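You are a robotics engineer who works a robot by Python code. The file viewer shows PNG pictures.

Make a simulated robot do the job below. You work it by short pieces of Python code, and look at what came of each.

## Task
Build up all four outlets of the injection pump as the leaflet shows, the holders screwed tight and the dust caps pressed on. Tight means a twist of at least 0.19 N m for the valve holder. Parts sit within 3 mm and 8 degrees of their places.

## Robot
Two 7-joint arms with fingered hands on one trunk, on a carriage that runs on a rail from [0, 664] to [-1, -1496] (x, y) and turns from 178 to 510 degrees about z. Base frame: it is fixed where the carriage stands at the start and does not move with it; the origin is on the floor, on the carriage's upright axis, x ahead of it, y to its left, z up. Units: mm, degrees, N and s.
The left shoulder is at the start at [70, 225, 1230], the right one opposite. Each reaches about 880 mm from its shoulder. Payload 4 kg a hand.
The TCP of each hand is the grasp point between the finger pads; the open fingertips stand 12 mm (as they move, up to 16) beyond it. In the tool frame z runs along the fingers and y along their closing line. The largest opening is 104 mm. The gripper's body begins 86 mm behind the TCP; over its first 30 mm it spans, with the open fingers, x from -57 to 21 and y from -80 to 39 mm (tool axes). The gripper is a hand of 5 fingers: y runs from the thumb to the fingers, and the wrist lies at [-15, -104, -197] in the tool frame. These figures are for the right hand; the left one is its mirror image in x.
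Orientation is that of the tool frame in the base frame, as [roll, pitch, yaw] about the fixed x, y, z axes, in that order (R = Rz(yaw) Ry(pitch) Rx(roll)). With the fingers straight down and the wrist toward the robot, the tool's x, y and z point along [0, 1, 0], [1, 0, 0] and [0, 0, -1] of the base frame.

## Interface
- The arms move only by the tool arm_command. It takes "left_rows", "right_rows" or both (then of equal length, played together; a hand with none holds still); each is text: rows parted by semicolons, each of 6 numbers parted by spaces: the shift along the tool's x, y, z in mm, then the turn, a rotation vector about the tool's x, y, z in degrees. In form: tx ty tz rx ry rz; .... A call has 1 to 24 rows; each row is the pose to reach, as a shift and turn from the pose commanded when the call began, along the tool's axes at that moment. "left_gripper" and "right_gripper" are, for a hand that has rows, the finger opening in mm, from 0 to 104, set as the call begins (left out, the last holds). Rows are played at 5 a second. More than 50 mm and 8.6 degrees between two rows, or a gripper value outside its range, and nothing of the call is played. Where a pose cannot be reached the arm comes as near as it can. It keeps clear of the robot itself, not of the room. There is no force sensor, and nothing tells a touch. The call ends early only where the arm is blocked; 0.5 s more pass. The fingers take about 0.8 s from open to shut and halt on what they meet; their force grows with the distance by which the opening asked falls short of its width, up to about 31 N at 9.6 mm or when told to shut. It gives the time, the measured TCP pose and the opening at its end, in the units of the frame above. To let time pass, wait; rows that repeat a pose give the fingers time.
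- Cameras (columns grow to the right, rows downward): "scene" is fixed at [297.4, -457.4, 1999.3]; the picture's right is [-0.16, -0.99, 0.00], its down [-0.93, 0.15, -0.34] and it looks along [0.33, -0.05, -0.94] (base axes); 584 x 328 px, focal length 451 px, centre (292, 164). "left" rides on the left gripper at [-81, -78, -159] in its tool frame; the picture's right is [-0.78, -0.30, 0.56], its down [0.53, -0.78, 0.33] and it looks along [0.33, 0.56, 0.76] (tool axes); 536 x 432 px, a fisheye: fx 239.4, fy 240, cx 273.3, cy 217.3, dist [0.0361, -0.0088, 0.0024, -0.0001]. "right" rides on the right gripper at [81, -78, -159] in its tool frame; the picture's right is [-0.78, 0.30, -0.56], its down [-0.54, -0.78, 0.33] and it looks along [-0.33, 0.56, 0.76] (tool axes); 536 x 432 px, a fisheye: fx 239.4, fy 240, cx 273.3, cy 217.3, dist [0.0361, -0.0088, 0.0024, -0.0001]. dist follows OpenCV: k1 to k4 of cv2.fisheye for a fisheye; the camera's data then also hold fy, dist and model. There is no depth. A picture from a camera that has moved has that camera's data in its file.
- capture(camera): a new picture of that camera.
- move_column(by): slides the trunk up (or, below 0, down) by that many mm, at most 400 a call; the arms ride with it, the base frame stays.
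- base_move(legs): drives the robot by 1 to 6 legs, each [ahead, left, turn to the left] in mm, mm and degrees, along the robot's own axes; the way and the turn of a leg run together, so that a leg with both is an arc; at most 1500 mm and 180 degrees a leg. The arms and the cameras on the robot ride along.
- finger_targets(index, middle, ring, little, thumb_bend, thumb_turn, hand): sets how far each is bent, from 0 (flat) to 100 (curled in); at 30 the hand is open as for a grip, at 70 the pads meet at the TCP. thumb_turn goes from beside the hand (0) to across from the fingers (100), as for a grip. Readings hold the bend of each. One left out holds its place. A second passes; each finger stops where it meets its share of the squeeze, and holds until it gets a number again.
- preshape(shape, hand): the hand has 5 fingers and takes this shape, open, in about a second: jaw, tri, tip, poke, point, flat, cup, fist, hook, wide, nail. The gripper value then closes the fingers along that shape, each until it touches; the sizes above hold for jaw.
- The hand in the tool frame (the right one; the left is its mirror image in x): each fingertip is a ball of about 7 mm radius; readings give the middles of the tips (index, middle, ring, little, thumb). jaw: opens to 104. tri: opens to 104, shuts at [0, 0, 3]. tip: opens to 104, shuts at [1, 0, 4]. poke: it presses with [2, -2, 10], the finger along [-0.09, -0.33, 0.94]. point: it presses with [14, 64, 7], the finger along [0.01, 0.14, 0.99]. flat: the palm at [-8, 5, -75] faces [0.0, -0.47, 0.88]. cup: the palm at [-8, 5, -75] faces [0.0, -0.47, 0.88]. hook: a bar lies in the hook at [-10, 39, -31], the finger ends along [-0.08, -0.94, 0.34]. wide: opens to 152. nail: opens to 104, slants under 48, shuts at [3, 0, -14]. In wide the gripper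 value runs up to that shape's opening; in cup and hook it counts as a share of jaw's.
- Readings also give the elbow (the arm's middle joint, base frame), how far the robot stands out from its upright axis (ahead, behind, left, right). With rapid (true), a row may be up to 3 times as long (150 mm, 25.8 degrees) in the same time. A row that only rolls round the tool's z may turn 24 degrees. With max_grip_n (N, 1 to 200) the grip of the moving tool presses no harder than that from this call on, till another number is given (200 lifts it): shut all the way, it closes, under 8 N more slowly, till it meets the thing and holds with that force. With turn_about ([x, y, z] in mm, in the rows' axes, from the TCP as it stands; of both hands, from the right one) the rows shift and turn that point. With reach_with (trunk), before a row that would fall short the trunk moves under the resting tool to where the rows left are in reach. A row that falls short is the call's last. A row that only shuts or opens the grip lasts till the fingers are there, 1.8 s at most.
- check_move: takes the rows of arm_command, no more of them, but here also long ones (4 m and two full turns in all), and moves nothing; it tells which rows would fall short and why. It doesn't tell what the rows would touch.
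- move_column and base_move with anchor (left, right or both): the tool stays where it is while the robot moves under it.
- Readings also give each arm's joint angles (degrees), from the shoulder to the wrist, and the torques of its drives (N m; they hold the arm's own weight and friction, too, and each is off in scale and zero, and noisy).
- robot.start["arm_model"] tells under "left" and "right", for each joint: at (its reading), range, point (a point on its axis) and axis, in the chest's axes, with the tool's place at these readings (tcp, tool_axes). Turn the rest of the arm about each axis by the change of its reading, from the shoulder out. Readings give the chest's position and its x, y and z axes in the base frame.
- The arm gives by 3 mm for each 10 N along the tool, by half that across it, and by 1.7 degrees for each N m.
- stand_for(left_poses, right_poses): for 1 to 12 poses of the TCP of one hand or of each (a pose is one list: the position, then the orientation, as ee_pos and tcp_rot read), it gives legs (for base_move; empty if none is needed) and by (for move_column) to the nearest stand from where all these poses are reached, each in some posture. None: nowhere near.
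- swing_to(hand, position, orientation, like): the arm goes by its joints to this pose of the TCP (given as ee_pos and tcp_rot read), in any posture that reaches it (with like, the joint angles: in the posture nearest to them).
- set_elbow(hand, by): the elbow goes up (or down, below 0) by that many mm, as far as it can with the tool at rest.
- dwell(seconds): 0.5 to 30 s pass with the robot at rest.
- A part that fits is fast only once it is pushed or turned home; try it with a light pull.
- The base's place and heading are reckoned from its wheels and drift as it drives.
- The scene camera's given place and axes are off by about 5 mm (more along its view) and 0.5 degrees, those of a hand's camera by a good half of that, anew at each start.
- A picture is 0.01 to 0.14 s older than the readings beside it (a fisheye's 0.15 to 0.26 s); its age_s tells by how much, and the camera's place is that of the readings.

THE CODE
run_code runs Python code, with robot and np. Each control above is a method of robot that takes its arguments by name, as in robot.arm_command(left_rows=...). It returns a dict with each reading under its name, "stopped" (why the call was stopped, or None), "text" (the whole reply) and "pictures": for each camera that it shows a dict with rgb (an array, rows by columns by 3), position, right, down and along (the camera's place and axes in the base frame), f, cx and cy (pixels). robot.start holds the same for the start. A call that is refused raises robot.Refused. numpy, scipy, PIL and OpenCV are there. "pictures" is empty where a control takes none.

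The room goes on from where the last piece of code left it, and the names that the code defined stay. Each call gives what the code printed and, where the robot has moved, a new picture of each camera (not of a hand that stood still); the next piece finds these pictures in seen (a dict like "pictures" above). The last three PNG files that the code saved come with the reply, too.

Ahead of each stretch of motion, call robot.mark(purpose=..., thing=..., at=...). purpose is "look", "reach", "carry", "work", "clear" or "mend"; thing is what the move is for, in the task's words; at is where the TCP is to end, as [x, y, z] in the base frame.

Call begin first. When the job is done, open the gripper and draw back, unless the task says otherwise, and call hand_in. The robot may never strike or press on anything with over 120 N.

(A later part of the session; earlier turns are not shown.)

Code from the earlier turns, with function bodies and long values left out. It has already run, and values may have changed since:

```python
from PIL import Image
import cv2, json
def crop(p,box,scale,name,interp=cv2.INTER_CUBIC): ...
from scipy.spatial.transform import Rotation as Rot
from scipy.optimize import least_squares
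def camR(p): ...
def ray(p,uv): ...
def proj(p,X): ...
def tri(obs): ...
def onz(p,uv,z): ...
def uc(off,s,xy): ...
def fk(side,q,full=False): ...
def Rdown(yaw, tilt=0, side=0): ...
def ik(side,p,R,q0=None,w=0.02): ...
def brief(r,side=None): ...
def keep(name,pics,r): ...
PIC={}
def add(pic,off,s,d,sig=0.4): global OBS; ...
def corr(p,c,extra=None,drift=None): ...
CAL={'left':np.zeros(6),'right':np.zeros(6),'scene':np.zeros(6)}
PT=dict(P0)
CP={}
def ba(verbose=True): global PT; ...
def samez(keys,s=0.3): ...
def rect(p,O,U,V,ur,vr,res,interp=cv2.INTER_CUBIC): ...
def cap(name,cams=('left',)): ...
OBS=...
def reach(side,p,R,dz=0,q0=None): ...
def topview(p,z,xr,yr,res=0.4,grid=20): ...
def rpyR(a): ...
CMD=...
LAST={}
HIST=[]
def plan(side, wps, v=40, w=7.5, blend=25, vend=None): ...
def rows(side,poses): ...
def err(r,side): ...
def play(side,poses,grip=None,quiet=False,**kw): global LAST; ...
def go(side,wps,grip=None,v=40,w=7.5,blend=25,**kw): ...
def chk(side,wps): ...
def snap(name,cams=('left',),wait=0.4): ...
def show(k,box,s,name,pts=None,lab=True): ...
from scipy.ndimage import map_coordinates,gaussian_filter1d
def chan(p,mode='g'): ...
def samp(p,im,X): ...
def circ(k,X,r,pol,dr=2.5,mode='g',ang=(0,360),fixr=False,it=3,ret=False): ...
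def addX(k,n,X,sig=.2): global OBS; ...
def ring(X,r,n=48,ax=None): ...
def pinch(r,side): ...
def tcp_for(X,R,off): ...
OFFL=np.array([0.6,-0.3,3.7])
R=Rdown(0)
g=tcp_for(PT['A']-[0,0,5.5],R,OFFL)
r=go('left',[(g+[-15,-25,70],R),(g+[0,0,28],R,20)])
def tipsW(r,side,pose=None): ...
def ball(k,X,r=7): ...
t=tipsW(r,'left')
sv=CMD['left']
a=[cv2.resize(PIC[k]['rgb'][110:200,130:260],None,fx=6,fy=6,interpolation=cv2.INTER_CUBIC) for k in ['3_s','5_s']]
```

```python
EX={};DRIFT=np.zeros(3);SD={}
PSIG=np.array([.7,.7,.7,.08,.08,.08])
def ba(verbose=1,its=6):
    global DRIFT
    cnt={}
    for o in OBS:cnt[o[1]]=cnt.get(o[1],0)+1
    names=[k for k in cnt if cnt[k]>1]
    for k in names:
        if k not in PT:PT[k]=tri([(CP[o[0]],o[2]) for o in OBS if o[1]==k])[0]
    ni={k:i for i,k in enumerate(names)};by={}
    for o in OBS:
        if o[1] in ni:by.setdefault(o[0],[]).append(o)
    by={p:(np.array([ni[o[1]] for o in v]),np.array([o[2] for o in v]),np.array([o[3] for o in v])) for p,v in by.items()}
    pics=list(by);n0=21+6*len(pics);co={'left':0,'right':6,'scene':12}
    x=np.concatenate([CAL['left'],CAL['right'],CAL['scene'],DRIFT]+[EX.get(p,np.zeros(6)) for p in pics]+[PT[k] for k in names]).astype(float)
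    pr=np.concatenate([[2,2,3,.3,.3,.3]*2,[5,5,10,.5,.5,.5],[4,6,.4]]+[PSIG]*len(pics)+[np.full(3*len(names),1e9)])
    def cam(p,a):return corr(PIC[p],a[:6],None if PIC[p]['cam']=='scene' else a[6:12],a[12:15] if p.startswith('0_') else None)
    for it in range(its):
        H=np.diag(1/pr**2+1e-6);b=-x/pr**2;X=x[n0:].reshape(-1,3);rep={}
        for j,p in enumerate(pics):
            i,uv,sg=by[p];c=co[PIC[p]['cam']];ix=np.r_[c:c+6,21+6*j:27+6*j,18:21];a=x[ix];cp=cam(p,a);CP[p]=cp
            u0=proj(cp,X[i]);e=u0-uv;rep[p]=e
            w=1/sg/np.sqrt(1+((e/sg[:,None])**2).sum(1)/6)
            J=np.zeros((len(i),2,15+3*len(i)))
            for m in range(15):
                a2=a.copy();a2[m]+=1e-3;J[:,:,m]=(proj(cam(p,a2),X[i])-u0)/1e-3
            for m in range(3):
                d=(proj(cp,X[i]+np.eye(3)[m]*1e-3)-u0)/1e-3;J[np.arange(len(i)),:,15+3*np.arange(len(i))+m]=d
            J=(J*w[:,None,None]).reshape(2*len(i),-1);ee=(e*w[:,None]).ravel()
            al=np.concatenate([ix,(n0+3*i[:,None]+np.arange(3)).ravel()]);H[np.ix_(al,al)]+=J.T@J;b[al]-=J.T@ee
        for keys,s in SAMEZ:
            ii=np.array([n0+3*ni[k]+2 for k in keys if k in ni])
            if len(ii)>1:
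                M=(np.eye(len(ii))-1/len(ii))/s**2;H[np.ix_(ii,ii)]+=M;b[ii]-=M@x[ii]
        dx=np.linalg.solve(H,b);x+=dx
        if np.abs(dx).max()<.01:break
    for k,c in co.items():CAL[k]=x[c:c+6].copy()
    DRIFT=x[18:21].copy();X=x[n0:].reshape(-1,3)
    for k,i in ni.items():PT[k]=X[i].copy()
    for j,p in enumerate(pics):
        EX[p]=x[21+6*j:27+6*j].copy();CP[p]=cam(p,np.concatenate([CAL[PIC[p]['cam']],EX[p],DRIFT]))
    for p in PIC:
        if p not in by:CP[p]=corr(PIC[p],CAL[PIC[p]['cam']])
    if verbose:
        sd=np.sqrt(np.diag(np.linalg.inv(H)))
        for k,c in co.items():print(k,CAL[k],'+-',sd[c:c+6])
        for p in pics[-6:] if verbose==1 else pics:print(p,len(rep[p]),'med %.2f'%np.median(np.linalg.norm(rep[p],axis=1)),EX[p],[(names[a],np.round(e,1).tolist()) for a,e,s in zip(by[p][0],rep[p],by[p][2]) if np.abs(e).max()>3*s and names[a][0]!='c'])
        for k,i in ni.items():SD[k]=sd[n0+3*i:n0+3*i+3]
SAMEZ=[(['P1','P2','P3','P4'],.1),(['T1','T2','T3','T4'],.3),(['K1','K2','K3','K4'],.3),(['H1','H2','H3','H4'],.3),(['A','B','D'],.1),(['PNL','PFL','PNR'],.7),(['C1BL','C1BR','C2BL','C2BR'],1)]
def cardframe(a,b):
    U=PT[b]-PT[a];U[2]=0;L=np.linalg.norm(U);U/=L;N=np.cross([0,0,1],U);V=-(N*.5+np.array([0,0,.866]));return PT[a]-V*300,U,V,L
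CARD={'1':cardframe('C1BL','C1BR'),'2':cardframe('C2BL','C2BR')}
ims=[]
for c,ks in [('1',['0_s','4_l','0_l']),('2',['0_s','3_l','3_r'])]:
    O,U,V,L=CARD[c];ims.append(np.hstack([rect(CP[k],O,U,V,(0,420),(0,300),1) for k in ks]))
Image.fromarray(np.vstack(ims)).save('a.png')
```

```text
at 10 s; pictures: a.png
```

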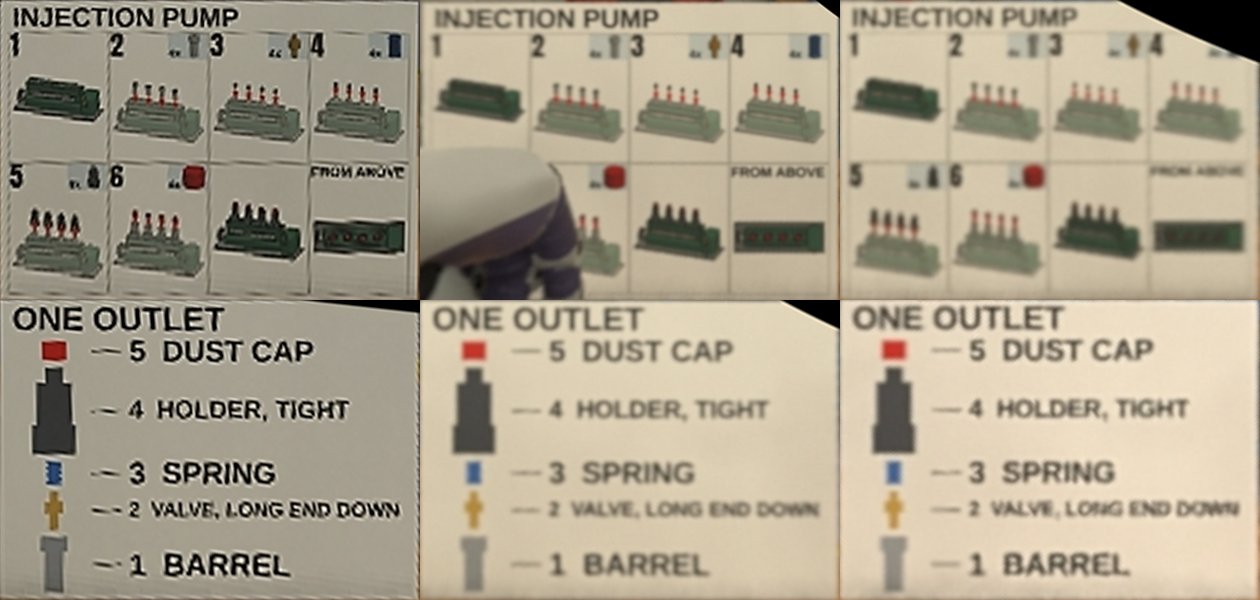

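```python
from scipy.ndimage import gaussian_filter
def cardim(k,c,bl=1.0):
    O,U,V,L=CARD[c];im=rect(CP[k],O,U,V,(-20,440),(-20,320),1).astype(np.float32).mean(2);return gaussian_filter(im,bl)
REF={c:cardim('0_s',c,1.8) for c in '12'}
FE={'1':[(40,18),(100,18),(160,18),(20,48),(118,48),(205,46),(303,46),(398,46),(30,92),(85,108),(135,103),(185,122),(245,100),(280,122),(345,100),(385,122),(18,178),(105,178),(192,178),(335,172),(385,172),(45,222),(85,262),(145,225),(185,258),(235,220),(283,243),(330,238),(390,238)],
    '2':[(30,20),(100,20),(160,20),(205,20),(55,52),(135,52),(200,52),(290,52),(55,85),(135,110),(190,110),(250,110),(325,110),(55,150),(54,172),(135,172),(195,172),(255,172),(54,210),(135,210),(190,210),(250,210),(315,210),(375,210),(54,245),(54,283),(135,265),(195,265),(265,265)]}
def subpk(m):
    y,x=np.unravel_index(m.argmax(),m.shape)
    if not(0<y<m.shape[0]-1 and 0<x<m.shape[1]-1):return None
    gx=np.array([m[y,x+1]-m[y,x-1],m[y+1,x]-m[y-1,x]])/2;hxy=(m[y+1,x+1]+m[y-1,x-1]-m[y+1,x-1]-m[y-1,x+1])/4
    Hh=np.array([[m[y,x+1]+m[y,x-1]-2*m[y,x],hxy],[hxy,m[y+1,x]+m[y-1,x]-2*m[y,x]]]);d=-np.linalg.solve(Hh,gx)
    if np.abs(d).max()>1.2:return None
    return np.array([x,y])+d,m[y,x]
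def cards(k,h=17,s=8):
    n=0
    for c in '12':
        O,U,V,L=CARD[c];im=cardim(k,c,1.8 if PIC[k]['cam']=='scene' else 1)
        for j,(u,v) in enumerate(FE[c]):
            X=O+u*U+v*V;uv=proj(CP[k],X)
            H_,W_=PIC[k]['rgb'].shape[:2]
            if not(12<uv[0]<W_-12 and 12<uv[1]<H_-12) or (W_==536 and np.hypot(*(uv-[273,217]))>255):continue
            a=REF[c][v+20-h:v+21+h,u+20-h:u+21+h];b=im[v+20-h-s:v+21+h+s,u+20-h-s:u+21+h+s]
            pk=subpk(cv2.matchTemplate(b,a,cv2.TM_CCOEFF_NORMED))
            if pk is None or pk[1]<.93:continue
            d=pk[0]-s;nm='c%s_%d'%(c,j);PT.setdefault(nm,X);addX(k,nm,X+d[0]*U+d[1]*V,.25);n+=1
    return n
for k in ['0_s','0_l','0_r','3_l','3_r','4_l','5_l']:print(k,cards(k))
add('5_l',(260,150),4,dict(T1=(126,680),T2=(958,173)),.5)
ba()
# tray sockets (tops)
zt=PT['T1'][2]
big=[(287,758),(504,655),(734,520),(940,372)];sm=[(368,984),(609,893),(857,763)]
for i,xy in enumerate(big):
    for z in [zt+10,zt+14,zt+18]:
        X,r_,e,c=circ('5_l',onz(CP['5_l'],uc((260,150),4,xy),z),13,1,3);print(i,X,r_,e,c)
Image.fromarray(np.hstack([topview(CP[k],zt+14,(600,800),(-420,-160)) for k in ['5_l','0_s']])).save('a.png')
```

```text
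0_s 58
0_l 22
0_r 26
3_l 27
3_r 30
4_l 31
5_l 13
left [ 0.44  0.62 -1.18  0.05  0.39  0.18] +- [1.57 1.53 2.01 0.11 0.11 0.13]
right [-0.08 -0.74  0.17  0.23  0.12 -0.06] +- [1.57 1.54 2.01 0.14 0.11 0.11]
scene [ 1.36 -2.01  5.19 -0.11  0.5  -0.05] +- [2.22 2.71 2.28 0.15 0.1  0.13]
0_l 44 med 0.16 [-0.3  -0.36 -0.26 -0.01  0.05 -0.02] []
0_r 45 med 0.12 [ 0.29  0.4   0.05  0.01 -0.02  0.02] []
3_l 48 med 0.10 [ 0.01 -0.32 -0.67 -0.06  0.04 -0.06] []
3_r 53 med 0.09 [-0.22 -0.34 -0.04 -0.01  0.   -0.01] []
4_l 51 med 0.08 [ 0.17  0.59  0.55  0.05 -0.08  0.05] []
5_l 15 med 0.07 [0.01 0.07 0.37 0.01 0.01 0.01] []
0 [ 707.13 -211.52  874.02] 13.508664895606216 0.12678938955203467 46
0 [ 706.99 -213.09  878.02] 13.25258979135533 0.13123562610207262 46
0 [ 706.84 -214.68  882.02] 13.002414506657045 0.12642901546520413 46
1 [ 706.92 -267.85  874.02] 13.636193667923047 0.12587017279776802 60
1 [ 706.79 -268.37  878.02] 13.39304050149318 0.13800255543379691 60
1 [ 706.65 -268.92  882.02] 13.13486254119516 0.1223032090384546 60
2 [ 706.8  -323.31  874.02] 13.887770185485605 0.20429581746149594 60
2 [ 706.66 -322.82  878.02] 13.627456298631866 0.19961045654894427 60
2 [ 706.52 -322.31  882.02] 13.365479152102633 0.17726283060497483 60
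3 [ 706.49 -379.88  874.02] 13.564811518784966 0.10672662878027595 43
3 [ 707.25 -375.85  878.02] 15.32858281438748 0.5084297379731293 57
3 [ 707.05 -374.37  882.02] 15.039054610210771 0.47819432273032536 58
at 10 s; pictures: a.png
```

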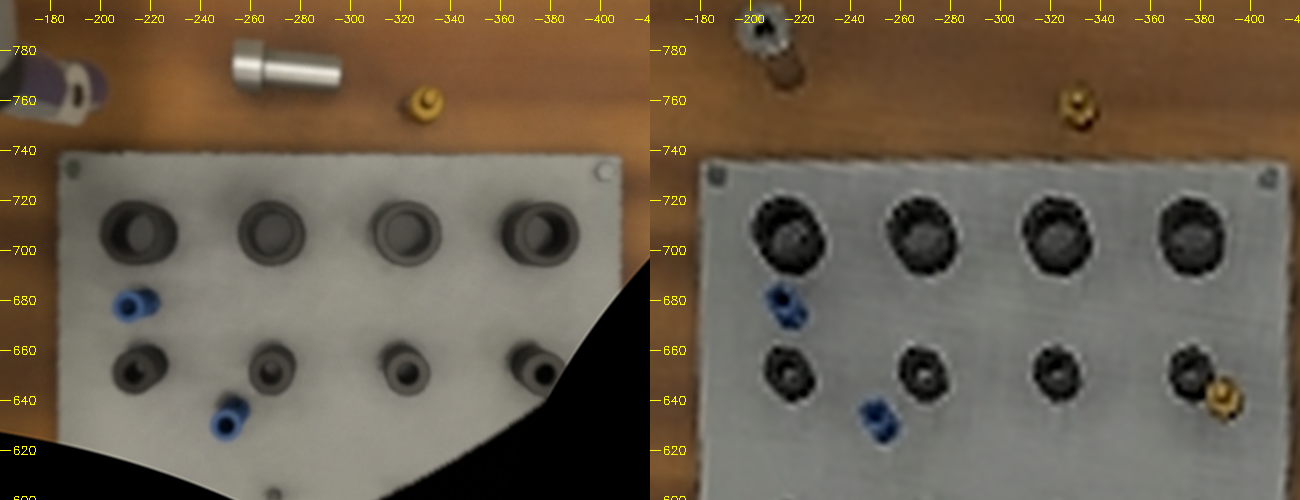

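```python
from scipy.spatial import ConvexHull
from matplotlib.path import Path as MPath
```

```text
Traceback (most recent call last):
  File "code21", line 3, in <module>
    from matplotlib.path import Path as MPath
ModuleNotFoundError: No module named 'matplotlib'
at 10 s; pictures: none, as the robot has not moved
```

```python
# a part: list of (radius, from, to) along its axis, measured from its top downward
PROF={'barrel':[(10.2,0,12),(6.8,12,46)],'valve':[(3.3,0,9),(7.2,9,18.6),(3.3,18.6,32.4)],'spring':[(6,0,19)],'cap':[(9.5,0,15)],'holder':[(6.5,0,13),(13.3,13,46.5),(16,46.5,70)]}
def frame(a):
    a=np.array(a,float);a/=np.linalg.norm(a);e=np.cross([0,1,0] if abs(a[1])<.9 else [1,0,0],a);e/=np.linalg.norm(e);return np.array([e,np.cross(a,e),a]).T
def sil(p,T,a,prof,step=1.):
    # outline points: local coordinates (segment, end weight, angle), image normals
    F=frame(a);th=np.linspace(0,2*np.pi,72,endpoint=False);hs=[]
    for j,(r,z0,z1) in enumerate(prof):
        L=np.array([[r*np.cos(t),r*np.sin(t),-z] for z in(z0,z1) for t in th]);uv=proj(p,T+L@F.T)
        v=ConvexHull(uv).vertices;hs.append((L[v],uv[v]))
    out=[]
    for j,(L,uv) in enumerate(hs):
        d=np.linalg.norm(np.roll(uv,-1,0)-uv,axis=1);s=np.concatenate([[0],np.cumsum(d)])
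        for x in np.arange(0,s[-1],step):
            i=np.searchsorted(s,x,'right')-1;t=(x-s[i])/d[i];i2=(i+1)%len(uv);q=uv[i]*(1-t)+uv[i2]*t;tg=(uv[i2]-uv[i])/d[i]
            if any(cv2.pointPolygonTest(h[1].astype(np.float32),(float(q[0]),float(q[1])),True)>-1.0 for m,h in enumerate(hs) if m!=j):continue
            out.append(np.concatenate([L[i]*(1-t)+L[i2]*t,[tg[1],-tg[0]],[j]]))
    return np.array(out),hs
def edges(k,T,a,prof,mode,rng,keepf=None):
    p=CP[k];o,_=sil(p,T,a,prof);X=T+o[:,:3]@frame(a).T;uv=proj(p,X);n=o[:,3:5]
    s=np.arange(-rng-.6,rng+.61,.1);q=uv[:,None]+s[None,:,None]*n[:,None]
    if mode=='rgb':
        im=p['rgb'].astype(float);gr=np.sqrt(sum(gaussian_filter1d(map_coordinates(im[...,c],[q[...,1],q[...,0]],order=3,mode='nearest'),3,axis=1,order=1,mode='nearest')**2 for c in range(3)))
    else:
        sg=-1 if mode[0]!='-' else 1;im=chan(p,mode.lstrip('-'))
        gr=sg*gaussian_filter1d(map_coordinates(im,[q[...,1],q[...,0]],order=3,mode='nearest'),3,axis=1,order=1,mode='nearest')
    gr=gr[:,6:-6];s=s[6:-6];i=gr.argmax(1);w=gr.max(1)*10;ok=(i>0)&(i<len(s)-1)&(w>2.5)
    if keepf is not None:ok&=keepf(k,o,uv)
    return o[ok],(uv+s[i][:,None]*n)[ok],np.minimum(w[ok]/8,1)
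def fit(views,T,a,prof,mode,pa=None,pT=None,rngs=(3,2,1.5,1.2),keepf=None,dims=None,extra=None):
    # pa: sd of the axis (deg) about its first value; pT: sd of the top centre about its first value
    T0=np.array(T,float);F0=frame(a);x=np.zeros(5+(len(prof) if dims else 0))
    ax=lambda x:F0@Rot.from_rotvec(np.radians([x[3],x[4],0])).apply([0,0,1.])
    pa=pa or 10;pT=np.ones(3)*(pT if pT is not None else 10)
    for rng in rngs:
        Fc=frame(ax(x));E={k:edges(k,T0+x[:3],ax(x),prof,mode[k] if isinstance(mode,dict) else mode,rng,keepf) for k in views}
        def f(x):
            F=frame(ax(x));res=[]
            for k,(o,q,w) in E.items():
                L=o[:,:3].copy()
                if dims:L[:,:2]*=(1+x[5:][o[:,5].astype(int)]/np.array([s[0] for s in prof])[o[:,5].astype(int)])[:,None]
                e=((proj(CP[k],T0+x[:3]+L@F.T)-q)*o[:,3:5]).sum(1)/.3;res.append(np.sign(e)*np.sqrt(2*np.log1p(e*e/2))*w*.6)
            res+=[x[:3]/pT,x[3:5]/pa,x[5:]/1.]
            if extra:res.append(extra(T0+x[:3],ax(x)))
            return np.concatenate(res)
        s=least_squares(f,x);x=s.x
    sd=np.sqrt(np.diag(np.linalg.inv(s.jac.T@s.jac)))
    fit.E=E;fit.sd=sd;fit.dr=x[5:]
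    return T0+x[:3],ax(x)
def tile(k,X,parts=(),half=32,s=9,pts=None,E=None):
    c=np.round(proj(CP[k],X)).astype(int);H_,W_=CP[k]['rgb'].shape[:2]
    x0=int(np.clip(c[0]-half,0,W_-2*half));y0=int(np.clip(c[1]-half,0,H_-2*half));box=(x0,y0,x0+2*half,y0+2*half)
    im=show(k,box,s,None,pts,False)
    for T,a,prof in parts:
        o,_=sil(CP[k],np.array(T),a,prof,1.2)
        for q in (proj(CP[k],T+o[:,:3]@frame(a).T)-box[:2]+.5)*s-.5:cv2.circle(im,(int(round(q[0])),int(round(q[1]))),1,(0,255,0),-1)
    if E and k in E:
        for q in (E[k][1]-box[:2]+.5)*s-.5:cv2.circle(im,(int(round(q[0])),int(round(q[1]))),1,(255,0,255),-1)
    cv2.putText(im,k,(4,14),0,.5,(255,255,0));return im
def save(ims,name='a.png',n=3):
    h=max(i.shape[0] for i in ims);w=max(i.shape[1] for i in ims);ims=[np.pad(i,((0,h-i.shape[0]),(0,w-i.shape[1]),(0,0))) for i in ims]
    n=min(n,len(ims));ims=ims+[ims[0]*0]*(-len(ims)%n)
    Image.fromarray(np.vstack([np.hstack(ims[i:i+n]) for i in range(0,len(ims),n)])).save(name)
UP=np.array([0,0,1.])
snap('6',('left','scene'),wait=1.0);CP['6_l']=dict(CP['5_l'],rgb=PIC['6_l']['rgb'])
print(np.abs(PIC['6_l']['rgb'].astype(int)-PIC['5_l']['rgb'])[220:270,330:390].max())
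print('tops',PT['B'],PT['C'],PT['D'])
ZT=PT['B'][2]-46
Ta=onz(CP['5_l'],uc((320,200),10,(188,548)),ZT+11.3);Tb=onz(CP['5_l'],uc((320,200),10,(590,337)),ZT+6.8);print(Ta,Tb,np.linalg.norm(Ta-Tb))
TA,aA=fit(['6_l','6_s'],Ta,Ta-Tb,PROF['barrel'],'rgb',pa=3,dims=True);print(TA,aA,fit.sd,fit.dr,ZT)
save([tile(k,TA-20*aA,[(TA,aA,PROF['barrel'])],h,s,E=fit.E) for k,h,s in [('6_l',36,10),('6_s',18,20)]])
```

```text
5
tops [ 742.01 -520.03  899.13] [ 589.18 -463.15  907.56] [ 562.93 -565.2   899.15]
[ 778.8  -251.33  864.43] [ 777.15 -295.77  859.93] 44.69610902305099
[ 782.86 -249.87  859.11] [0.04 0.99 0.15] [0.54 0.17 1.45 0.59 1.34 0.23 0.07] [-1.05 -0.72] 853.1287504399799
at 10 s; pictures: a.png
```

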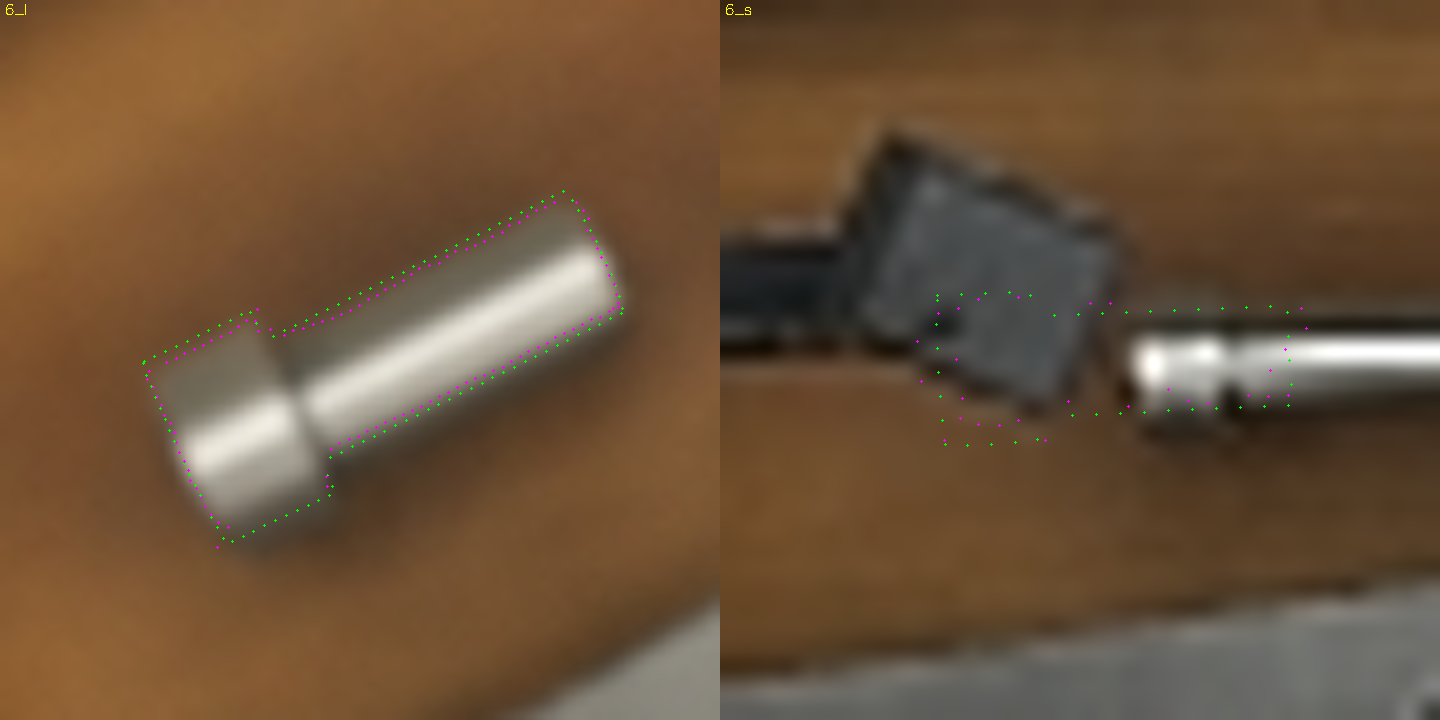

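```python
print(PIC['6_l']['age_s'],PIC['6_s']['age_s'])
robot.mark(purpose='mend',thing='barrel',at=list(CMD['left'][0]))
LAST=robot.dwell(seconds=1.0);print(LAST['time'],err(LAST,'left'))
snap('7',('left','scene'));print(PIC['7_l']['position'],PIC['5_l']['position'],cards('7_l'));ba()
save([tile(k,TA-40*aA,[(TA,aA,PROF['barrel'])],h,s) for k,h,s in [('7_l',60,6),('7_s',24,15)]])
```

```text
0.208 0.05
10.6 (array([ 0.26, -1.39,  0.26]), array([ 0. ,  0. , -0.1]))
[ 700.3 -294.8 1087.7] [ 700.6 -296.  1087.1] 13
left [ 0.34  0.82 -1.02  0.    0.39  0.14] +- [1.56 1.53 2.01 0.1  0.1  0.12]
right [ 0.06 -0.69  0.25  0.24  0.08 -0.12] +- [1.56 1.54 2.01 0.14 0.11 0.11]
scene [ 1.58 -2.6   4.77 -0.13  0.48 -0.11] +- [2.22 2.69 2.22 0.15 0.1  0.13]
0_r 45 med 0.12 [ 0.29  0.4   0.06  0.01 -0.02  0.02] []
3_l 48 med 0.09 [ 0.01 -0.35 -0.66 -0.06  0.04 -0.06] []
3_r 53 med 0.09 [-0.22 -0.36 -0.03 -0.01  0.   -0.  ] []
4_l 51 med 0.08 [-0.01  0.87  0.43  0.06 -0.07  0.06] []
5_l 15 med 0.06 [-0.35  0.7   0.17  0.02  0.04  0.01] []
7_l 13 med 0.06 [ 0.56 -0.86  0.28 -0.02 -0.05 -0.01] []
at 11 s; pictures: scene, a.png
```

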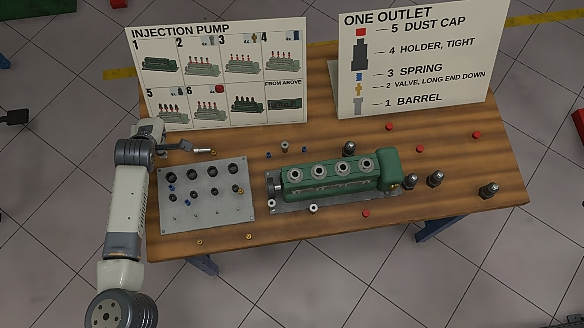

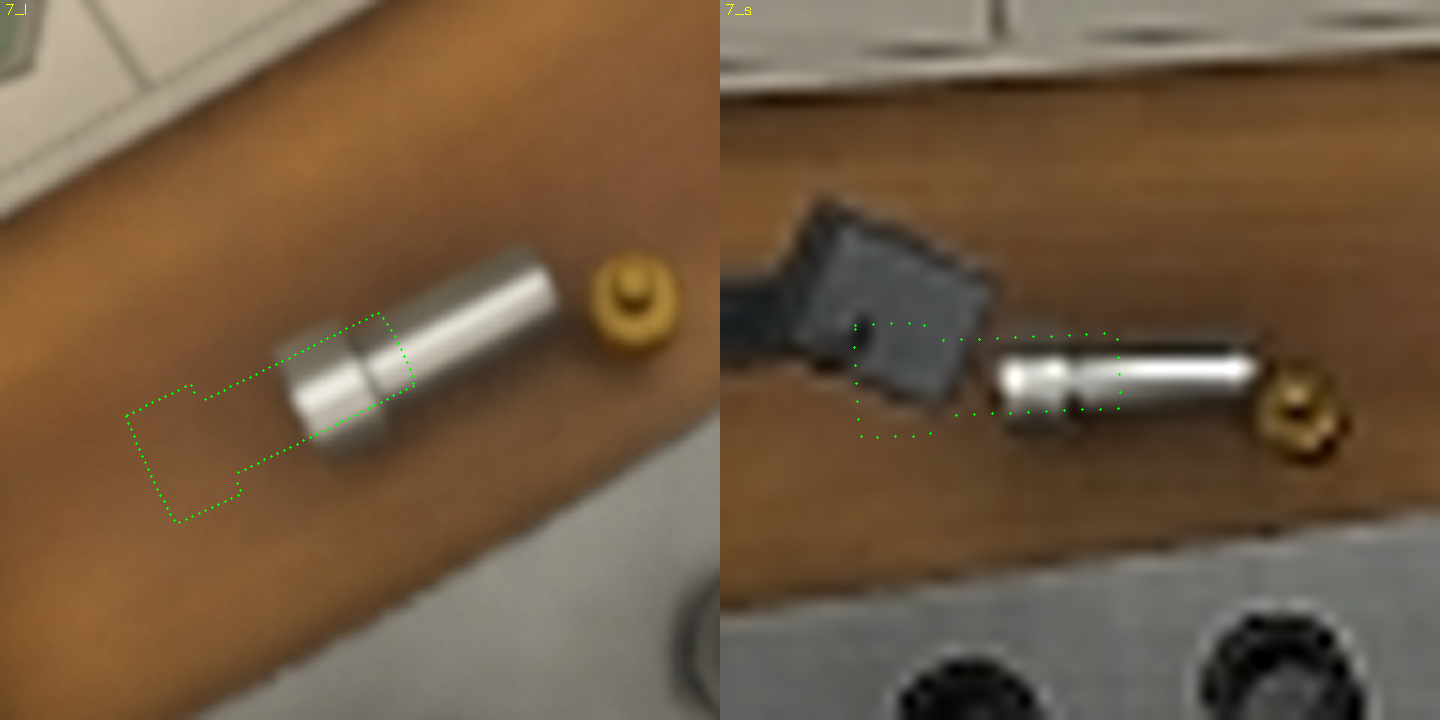

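```python
_chan=chan
def chan(p,mode='g'):
    im=p['rgb'].astype(float)
    if mode=='metal':return 200*(im[...,2]-im[...,0])/(im[...,2]+im[...,0]+20)
    if mode=='yel':return 400*(im[...,1]-im[...,2])/(im.sum(2)+30)
    return _chan(p,mode)
Ta=np.array([776,-277,ZT+11.3])
TA,aA=fit(['7_l','7_s'],Ta,[0.03,1,.1],PROF['barrel'],'metal',pa=3,dims=True,rngs=(4,3,2,1.5));print(TA,aA*100,fit.sd,fit.dr,ZT)
ims=[tile(k,TA-20*aA,[(TA,aA,PROF['barrel'])],h,s,E=fit.E) for k,h,s in [('7_l',36,7),('7_s',14,18)]]
TV,aV=fit(['7_l','0_s','4_l','0_l','0_r'],PT['V1']+[0,0,13],UP,PROF['valve'],'yel',pa=.01,dims=True);print(TV,fit.sd,fit.dr)
ims+=[tile(k,TV-15*UP,[(TV,aV,PROF['valve'])],h,s,E=fit.E) for k,h,s in [('7_l',18,14),('4_l',14,18),('0_s',10,25),('0_r',10,25)]]
save(ims)
```

```text
[ 778.04 -276.5   860.98] [ 3.56 98.76 15.26] [0.37 0.12 1.03 0.4  0.89 0.13 0.09] [0.62 0.71] 853.1287504399799
[ 759.39 -329.79  885.5 ] [0.22 0.13 0.72 0.01 0.01 0.65 0.09 0.52] [-0.3   0.11 -0.56]
at 11 s; pictures: a.png
```

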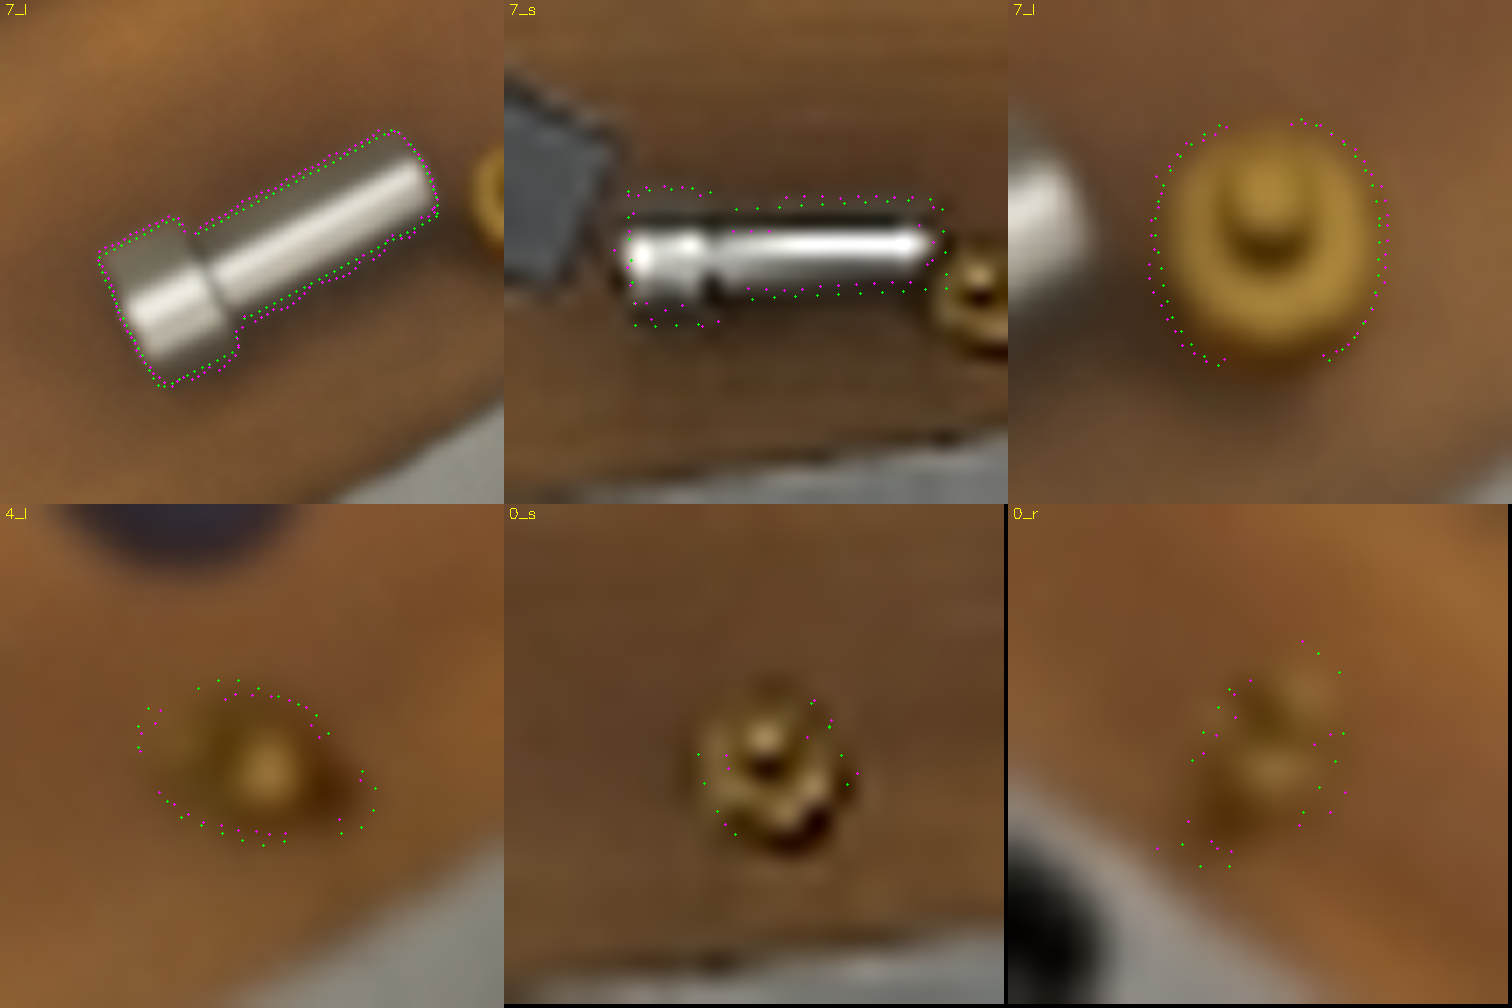

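```python
TA,aA=fit(['7_l'],[776.5,-276.5,ZT+11.3],[0.035,1,.1],PROF['barrel'],'metal',pa=3,pT=[5,5,.05],dims=True,extra=lambda T,a:[(a[2]-.1)*500]);print(TA,aA*100)
BOX={'upper':([602,-733,860],[660,-495,970]),'lower':([590,-735,860],[671,-493,925]),'gov':([586,-789,860],[674,-735,968]),'lever':([574,-772,905],[588,-758,955]),'disc':([603,-472,866],[658,-458,922]),'plate':([571,-802,850],[690,-457,861.5]),'tray':([561,-416,850],[740,-177,864])}
def boxlines(lo,hi):
    c=np.array([[lo[0],lo[1]],[hi[0],lo[1]],[hi[0],hi[1]],[lo[0],hi[1]],[lo[0],lo[1]]],float)
    seg=lambda a,b:np.linspace(a,b,12)
    top=np.vstack([seg([*c[i],hi[2]],[*c[i+1],hi[2]]) for i in range(4)])
    return [top]+[seg([*c[i],lo[2]],[*c[i],hi[2]]) for i in range(4)]
L={k+str(i):l for k,b in BOX.items() for i,l in enumerate(boxlines(*b)) if k!='tray'}
save([show('4_l',(350,150,536,336),4,None,L),show('3_r',(30,35,180,185),5,None,L),show('0_l',(430,70,536,180),7,None,L),show('0_s',(260,120,410,230),5,None,L)],n=2)
```

```text
[ 776.87 -276.2   864.42] [ 5.41 99.35 10.04]
at 11 s; pictures: a.png
```

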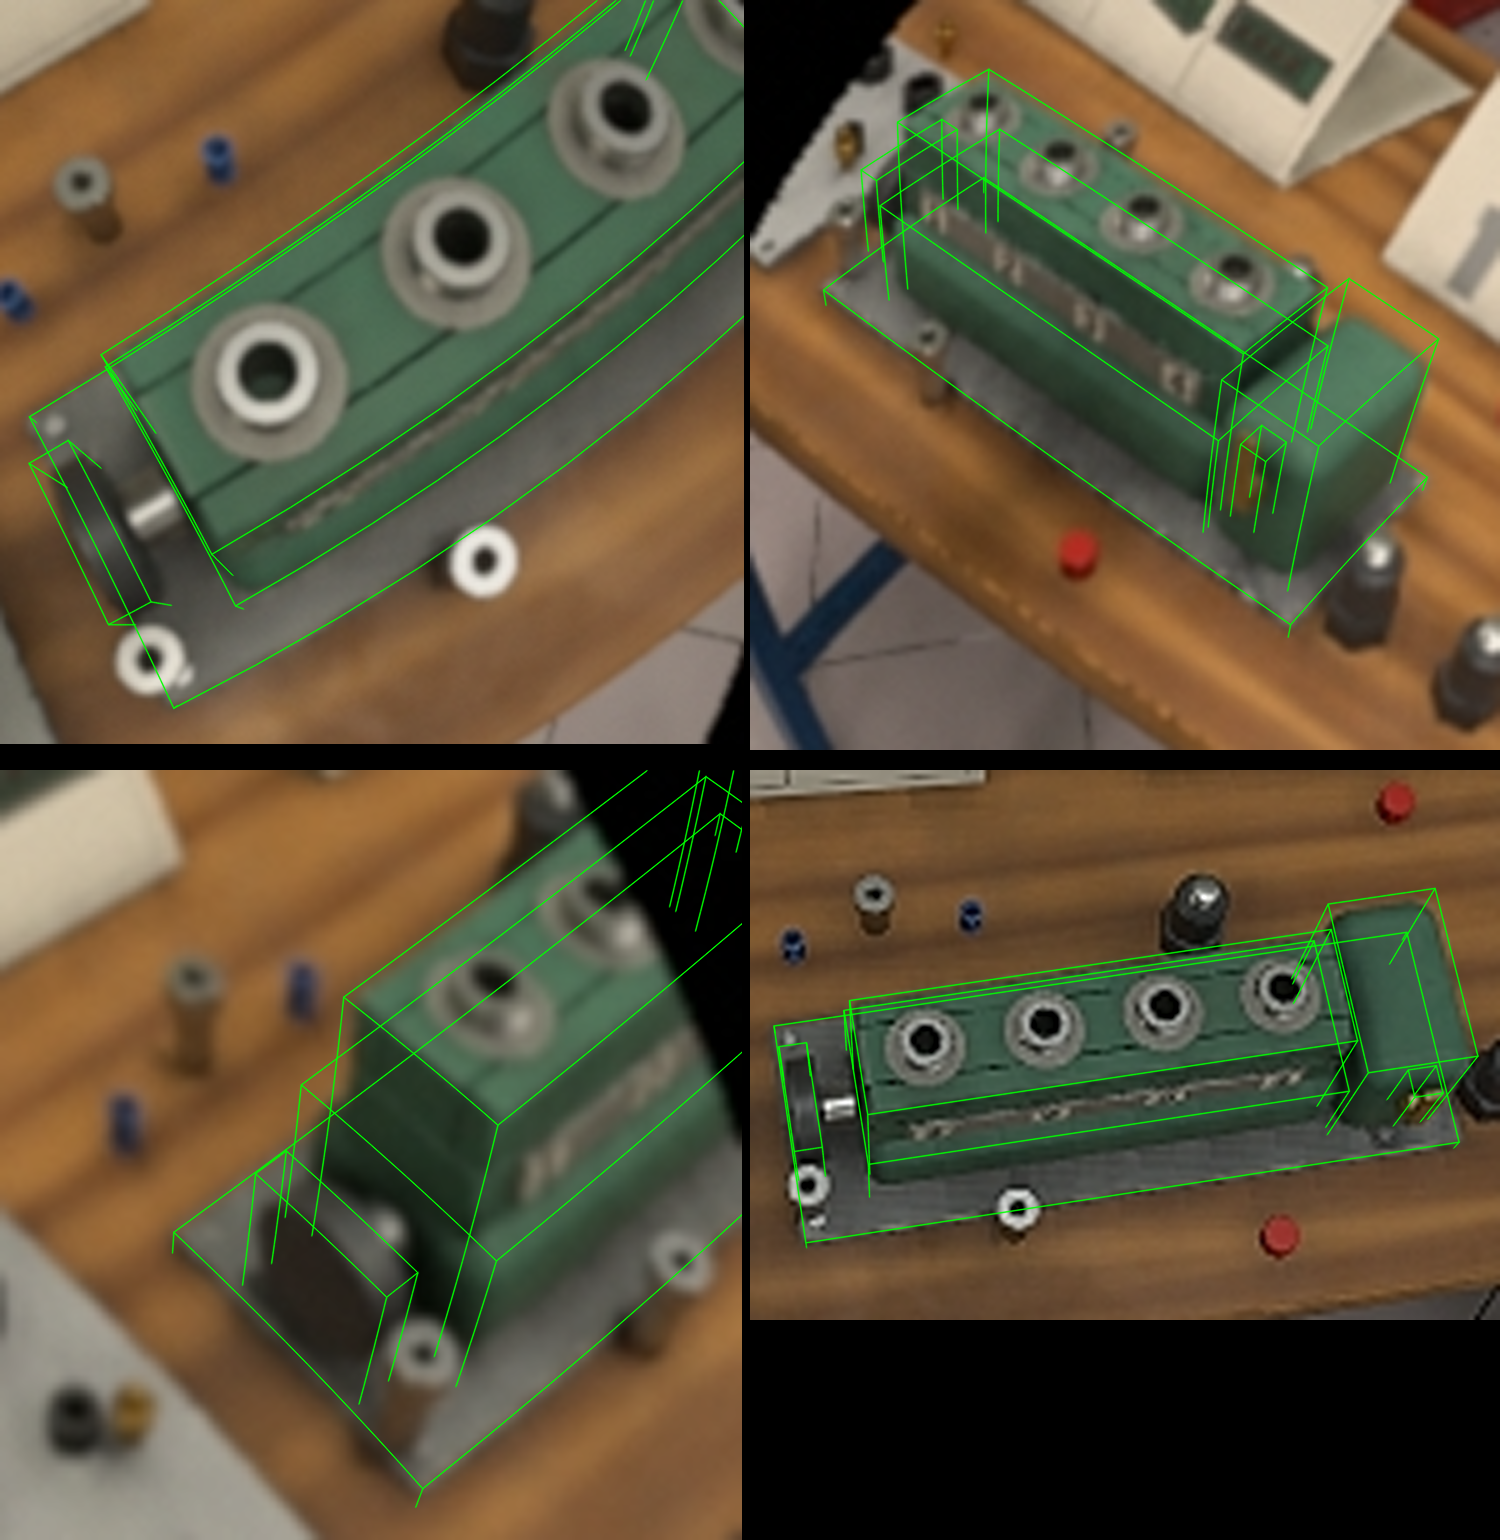

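```python
def handS(side,w):
    h=w/2+7
    S_=[(0,h,4,7),(-.5,h+2,-4,7.5),(-1,h+4,-12,8),(-2,h+5,-26,8.5),(-4,h+5,-40,9),(-5,(h+33)/2,-55,10),(-6,28,-70,12),
        (1,-h,3,8),(1,-h-3,-8,9),(1,-h-5,-18,10),(2,-h*.75-16,-32,12),(2,-h*.5-27,-45,15),(3,-45,-75,22),
        (11,8,-29,9),(11,25,-50,10),(9,-3,-47,8),(27,5,-34,9),(27,22,-55,10),(43,2,-43,9),(45,18,-62,11)]
    S_+=[(x,y,z,16) for x in(-8,17,42) for y,z in[(22,-85),(0,-100),(-30,-102),(-62,-103),(0,-115)]]
    S_+=[(15,-55,-132,38),(15,-80,-165,40),(15,-104,-197,58),(-81,-78,-160,24),(-50,-78,-162,12)]
    S_=np.array(S_,float)
    if side=='right':S_[:,0]*=-1
    return S_
PARTS={}   # name -> (x,y,radius,top z)
for k in 'BCD':PARTS[k]=(*PT[k][:2],10.2,PT[k][2])
for k in ['V1','V2','V3','V4']:PARTS[k]=(*PT[k][:2],7.2,ZT+32.5+(11 if k=='V2' else 0))
for k in ['S1','S2','S3','S4']:PARTS[k]=(*PT[k][:2],6,ZT+19+(11 if k in('S1','S2') else 0))
for k in ['H1','H2','H3','H4']:PARTS[k]=(*PT[k][:2],16.5,ZT+70)
for k in ['K1','K2','K3','K4']:PARTS[k]=(*PT[k][:2],9.5,ZT+15)
for k in ['P1','P2','P3','P4']:PARTS[k]=(*PT[k][:2],11.8,PT[k][2])
for i,y in enumerate([-213,-268,-323,-378]):PARTS['sb%d'%i]=(707,y,13.7,880);PARTS['ss%d'%i]=(651,y,9.5,882);PARTS['sp%d'%i]=(596,y,3,875)
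def clear(side,p,R,w,skip=(),n=2):
    S_=handS(side,w);C=np.asarray(p)+S_[:,:3]@R.T;rr=S_[:,3];d={}
    for k,(lo,hi) in dict(BOX,table=([500,-1120,800],[1100,-125,ZT])).items():
        q=np.maximum(lo-C,C-np.array(hi));d[k]=np.linalg.norm(np.maximum(q,0),axis=1)+np.minimum(q.max(1),0)-rr
    for k,(x,y,r_,z) in PARTS.items():
        if k in skip:continue
        q=np.stack([np.hypot(C[:,0]-x,C[:,1]-y)-r_,C[:,2]-z],1);d[k]=np.linalg.norm(np.maximum(q,0),axis=1)+np.minimum(q.max(1),0)-rr
    for c,(O,U,V,L_) in CARD.items():
        u=np.clip((C-O)@U,0,L_);v=np.clip((C-O)@V,0,300);d['card'+c]=np.linalg.norm(C-O-u[:,None]*U-v[:,None]*V,axis=1)-rr
    return sorted([(round(float(v.min()),1),k,int(v.argmin())) for k,v in d.items() if k not in skip])[:n]
yawA=np.degrees(np.arctan2(-aA[0],aA[1]));print(yawA)
for s in [-25,-35,-45]:
    R=Rdown(yawA,0,s);g=tcp_for(TA-6*aA,R,OFFL);q,e=reach('left',g,R);print(s,clear('left',g,R,34,n=4),'%.0f'%e,np.round(q))
for P in ['P1','P4']:
  for yaw in [0,-30,-60,-90]:
    R=Rdown(yaw,0,49);g=tcp_for(PT[P]+[0,0,6],R,OFFL);q,e=reach('left',g,R);print(P,yaw,clear('left',g,R,30,skip=[P]),'%.0f'%e,np.round(q))
for k,cs in [('C',[(-60,30),(-90,30),(-110,30),(-120,20),(-90,45)]),('D',[(-90,20),(-90,30),(-75,30),(-90,45)]),('B',[(0,0),(-30,0),(-45,0),(-60,0),(-45,-15)])]:
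  for yaw,s in cs:
    R=Rdown(yaw,0,s);g=tcp_for(PT[k]-[0,0,5.5],R,OFFL);q,e=reach('left',g,R);print(k,yaw,s,clear('left',g,R,32,skip=[k]),'%.0f'%e,np.round(q))
```

```text
-3.117015338142331
-25 [(3.2, 'table', 7), (4.9, 'tray', 7), (16.0, 'sb1', 10), (28.3, 'card1', 1)] 0 [ 63.  19. -22.  21.  64. -53. -19.]
-35 [(3.0, 'table', 7), (4.8, 'tray', 8), (15.4, 'sb1', 10), (27.9, 'sb0', 11)] 7 [ 67.  18. -13.   7.  70. -54. -30.]
-45 [(2.9, 'table', 7), (4.0, 'tray', 8), (15.3, 'sb1', 10), (19.0, 'sb0', 12)] 19 [ 65.  19. -11.   7.  78. -56. -31.]
P1 0 [(9.4, 'upper', 0), (29.9, 'P2', 4)] 0 [  71.   -2.  -80.   68.   11. -111.   38.]
P1 -30 [(9.4, 'upper', 0), (19.0, 'P2', 3)] 0 [ 67.  12. -79.  93.   9. -96.  24.]
P1 -60 [(9.4, 'upper', 0), (14.6, 'P2', 2)] 0 [ 62.  27. -74. 106.  15. -69.   3.]
P1 -90 [(9.4, 'upper', 0), (17.0, 'P2', 1)] 0 [ 63.  38. -73. 104.  46. -40. -34.]
P4 0 [(9.4, 'upper', 0), (27.1, 'gov', 2)] 51 [  78.  -20.  -90.   51.   25. -100.   48.]
P4 -30 [(9.4, 'upper', 0), (20.8, 'gov', 1)] 0 [ 71. -18. -83.  59.  10. -91.  27.]
P4 -60 [(9.4, 'upper', 0), (16.5, 'gov', 0)] 0 [ 69.  -1. -82.  83.  13. -73.  10.]
P4 -90 [(9.4, 'upper', 0), (14.8, 'gov', 0)] 0 [ 69.  12. -80.  89.  33. -46. -19.]
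C -60 30 [(-6.4, 'lower', 3), (0.7, 'upper', 2)] 0 [ 51.  39. -67. 108.  32. -58.  -2.]
C -90 30 [(0.3, 'lower', 0), (8.2, 'upper', 19)] 0 [ 46.  41. -55. 100.  67. -52. -55.]
C -110 30 [(5.9, 'lower', 0), (10.0, 'disc', 7)] 0 [ 40.  32. -38.  91.  79. -71. -88.]
C -120 20 [(1.3, 'upper', 19), (7.3, 'disc', 7)] 0 [ 46.  25. -36.  78.  81. -88. -95.]
C -90 45 [(0.3, 'lower', 0), (9.3, 'upper', 0)] 0 [ 61.  49. -84. 107.  44. -27. -31.]
D -90 20 [(6.5, 'upper', 18), (10.9, 'lower', 16)] 0 [ 50.  27. -60.  95.  63. -60. -42.]
D -90 30 [(17.0, 'upper', 18), (18.2, 'lower', 16)] 0 [ 54.  32. -70. 102.  53. -49. -34.]
D -75 30 [(14.7, 'lower', 0), (16.9, 'upper', 18)] 0 [ 54.  30. -74. 105.  35. -55.  -8.]
D -90 45 [(19.6, 'lower', 7), (25.1, 'plate', 0)] 0 [ 57.  36. -83. 108.  26. -39. -16.]
B 0 0 [(15.1, 'upper', 12), (21.6, 'lower', 11)] 0 [ 61.   6. -54.  55.  25. -67.  41.]
B -30 0 [(22.2, 'upper', 23), (26.9, 'lower', 11)] 0 [ 61.   9. -50.  51.  46. -58.  -0.]
B -45 0 [(24.2, 'S3', 7), (29.7, 'upper', 23)] 0 [ 62.   6. -44.  43.  55. -60. -25.]
B -60 0 [(21.4, 'S3', 7), (29.6, 'S4', 0)] 0 [ 67.   1. -35.  28.  60. -65. -51.]
B -45 -15 [(24.0, 'S3', 7), (32.5, 'table', 7)] 1 [ 73.  -3. -25.   8.  60. -62. -45.]
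at 11 s; pictures: none, as the robot has not moved
```

```python
RA=Rdown(yawA,0,-28);gA=tcp_for(TA-6*aA+[0,0,.5],RA,OFFL);print(gA)
chk('left',[(gA+[0,0,24],RA),(gA,RA)])
robot.mark(purpose='mend',thing='barrel',at=list(gA))
r=go('left',[(gA+[0,10,42],RA),(gA+[0,0,22],RA,15)],grip=32,v=25)
snap('8');print(cards('8_l'));ba()
T2,a2=fit(['8_l','7_l'],TA,aA,PROF['barrel'],'metal',pa=3,dims=True);print(T2,a2*100,fit.sd,fit.dr)
t=tipsW(r,'left')
save([tile('8_l',TA,[(TA,aA,PROF['barrel'])],70,7,dict(i=ball('8_l',t[0]),t=ball('8_l',t[4])))])
```

```text
[ 776.91 -280.97  867.87]
every row is in reach
left fingertips at the last pose, as now bent (base frame): [[803.0, -286.0, 865.0], [776.0, -252.0, 906.0], [773.0, -234.0, 905.0], [772.0, -220.0, 906.0], [750.0, -282.0, 866.0]]
t 12.4 left cmd [ 776.91 -280.97  889.87] err [ 0.29 -3.23  1.23] [ 0.09 -0.18 -0.19] w 32.5 chest z 1223.5
19
left [ 0.09 -0.21 -4.17  0.03  0.39  0.16] +- [1.26 1.42 1.46 0.09 0.09 0.11]
right [ 1.45 -0.32 -1.72  0.25  0.13 -0.08] +- [1.42 1.48 1.7  0.13 0.11 0.1 ]
scene [ 2.5  -2.18  2.76 -0.11  0.49 -0.07] +- [2.09 2.64 1.95 0.14 0.09 0.12]
3_l 48 med 0.10 [ 0.05 -0.25 -0.82 -0.06  0.04 -0.06] []
3_r 53 med 0.09 [-0.25 -0.41  0.08 -0.01  0.   -0.  ] []
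4_l 51 med 0.07 [ 0.03  0.76  0.36  0.04 -0.07  0.05] []
5_l 15 med 0.06 [-0.21  0.31  0.16  0.    0.04  0.  ] []
7_l 13 med 0.07 [ 0.71 -1.24  0.27 -0.04 -0.05 -0.02] []
8_l 19 med 0.06 [-0.35  0.84  0.25  0.04  0.    0.02] []
[ 777.78 -278.64  863.09] [ 7.98 99.61  3.71] [0.29 0.1  0.8  0.35 0.81 0.11 0.06] [0.56 0.7 ]
at 12 s; pictures: scene, left, a.png
```

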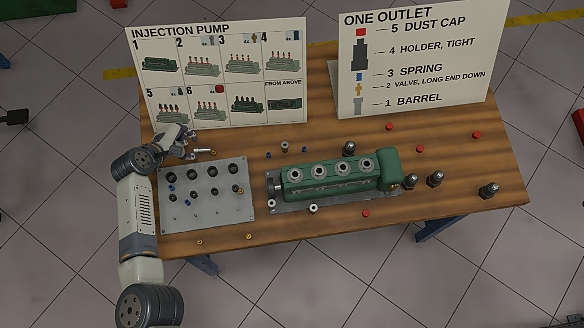

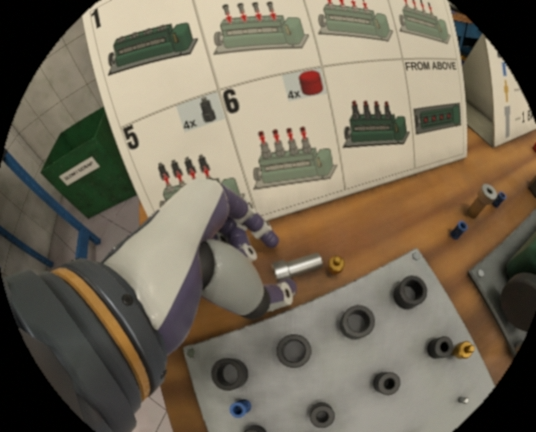

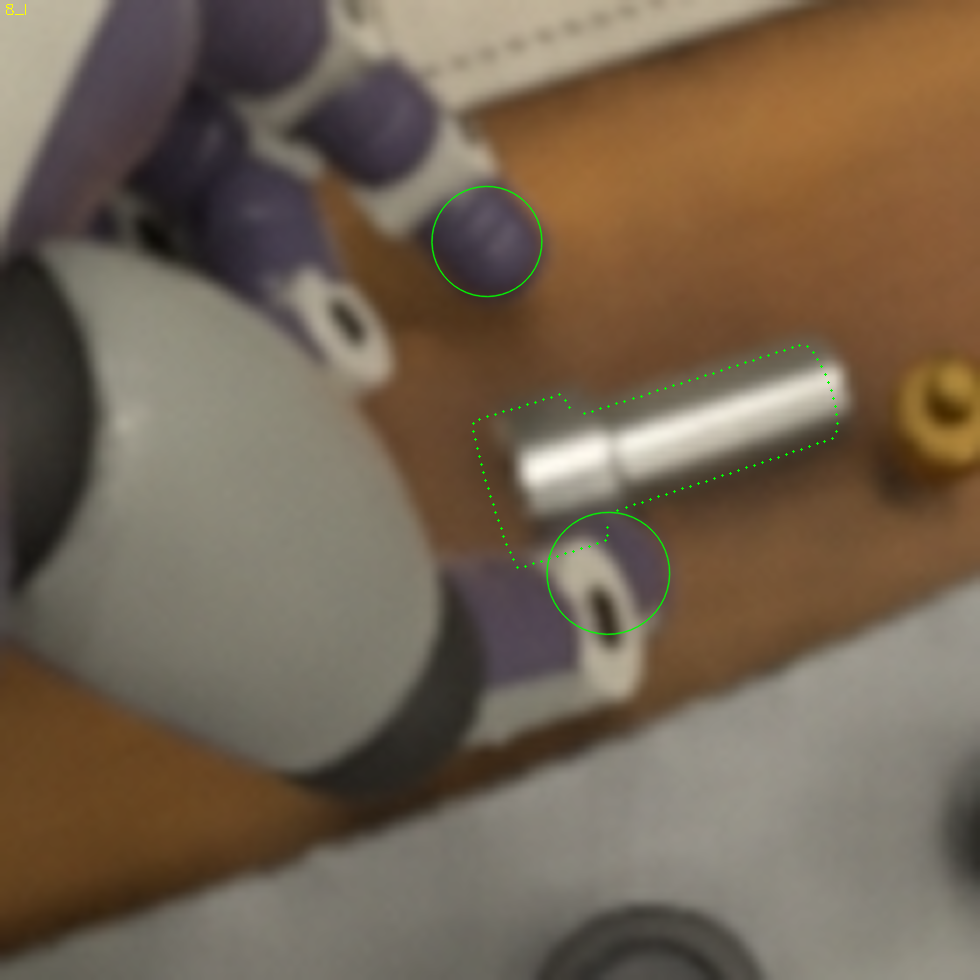

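```python
def nomM(k):
    p=PIC[k];s=p['cam'];r=p['r'];R=rpyR(r[s+'_tcp_rot']);return R.T@(p['position']-np.array(r[s+'_ee_pos'])),R.T@camR(p)
for k in ['0_l','4_l','5_l','7_l','8_l','0_r']:print(k,nomM(k)[0],nomM(k)[1].ravel()*100)
show('8_l',(170,230,500,432),4,'a.png',{k:v for k,v in PT.items() if k[0]!='c'})
show('8_l',(420,150,536,300),8,'b.png',{k:v for k,v in PT.items() if k[0]!='c'})
print({k:PT[k] for k in ['B','C','D','T1','P1','P4']})
```

```text
0_l [ -80.9   -77.98 -160.36] [-77.69  53.36  33.42 -29.28 -77.61  55.86  55.74  33.61  75.92]
4_l [ -81.74  -79.16 -160.3 ] [-77.65  53.45  33.37 -29.62 -77.71  55.53  55.61  33.24  76.18]
5_l [ -81.73  -76.84 -159.47] [-77.65  53.41  33.42 -29.5  -77.69  55.63  55.68  33.34  76.08]
7_l [ -81.14  -77.96 -160.4 ] [-77.55  53.54  33.46 -29.7  -77.7   55.5   55.71  33.1   76.16]
8_l [ -80.46  -78.49 -159.54] [-77.72  53.54  33.06 -29.67 -77.52  55.78  55.48  33.54  76.13]
0_r [  81.58  -79.44 -159.54] [-77.62 -53.57 -33.25  29.67 -77.56  55.71 -55.64  33.37  76.1 ]
{'B': array([ 740.86, -521.  ,  901.65]), 'C': array([ 588.01, -464.21,  910.07]), 'D': array([ 561.81, -566.28,  901.67]), 'T1': array([ 739.85, -178.02,  866.5 ]), 'P1': array([ 629.72, -528.99,  984.14]), 'P4': array([ 629.56, -702.48,  984.15])}
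at 12 s; pictures: a.png, b.png
```

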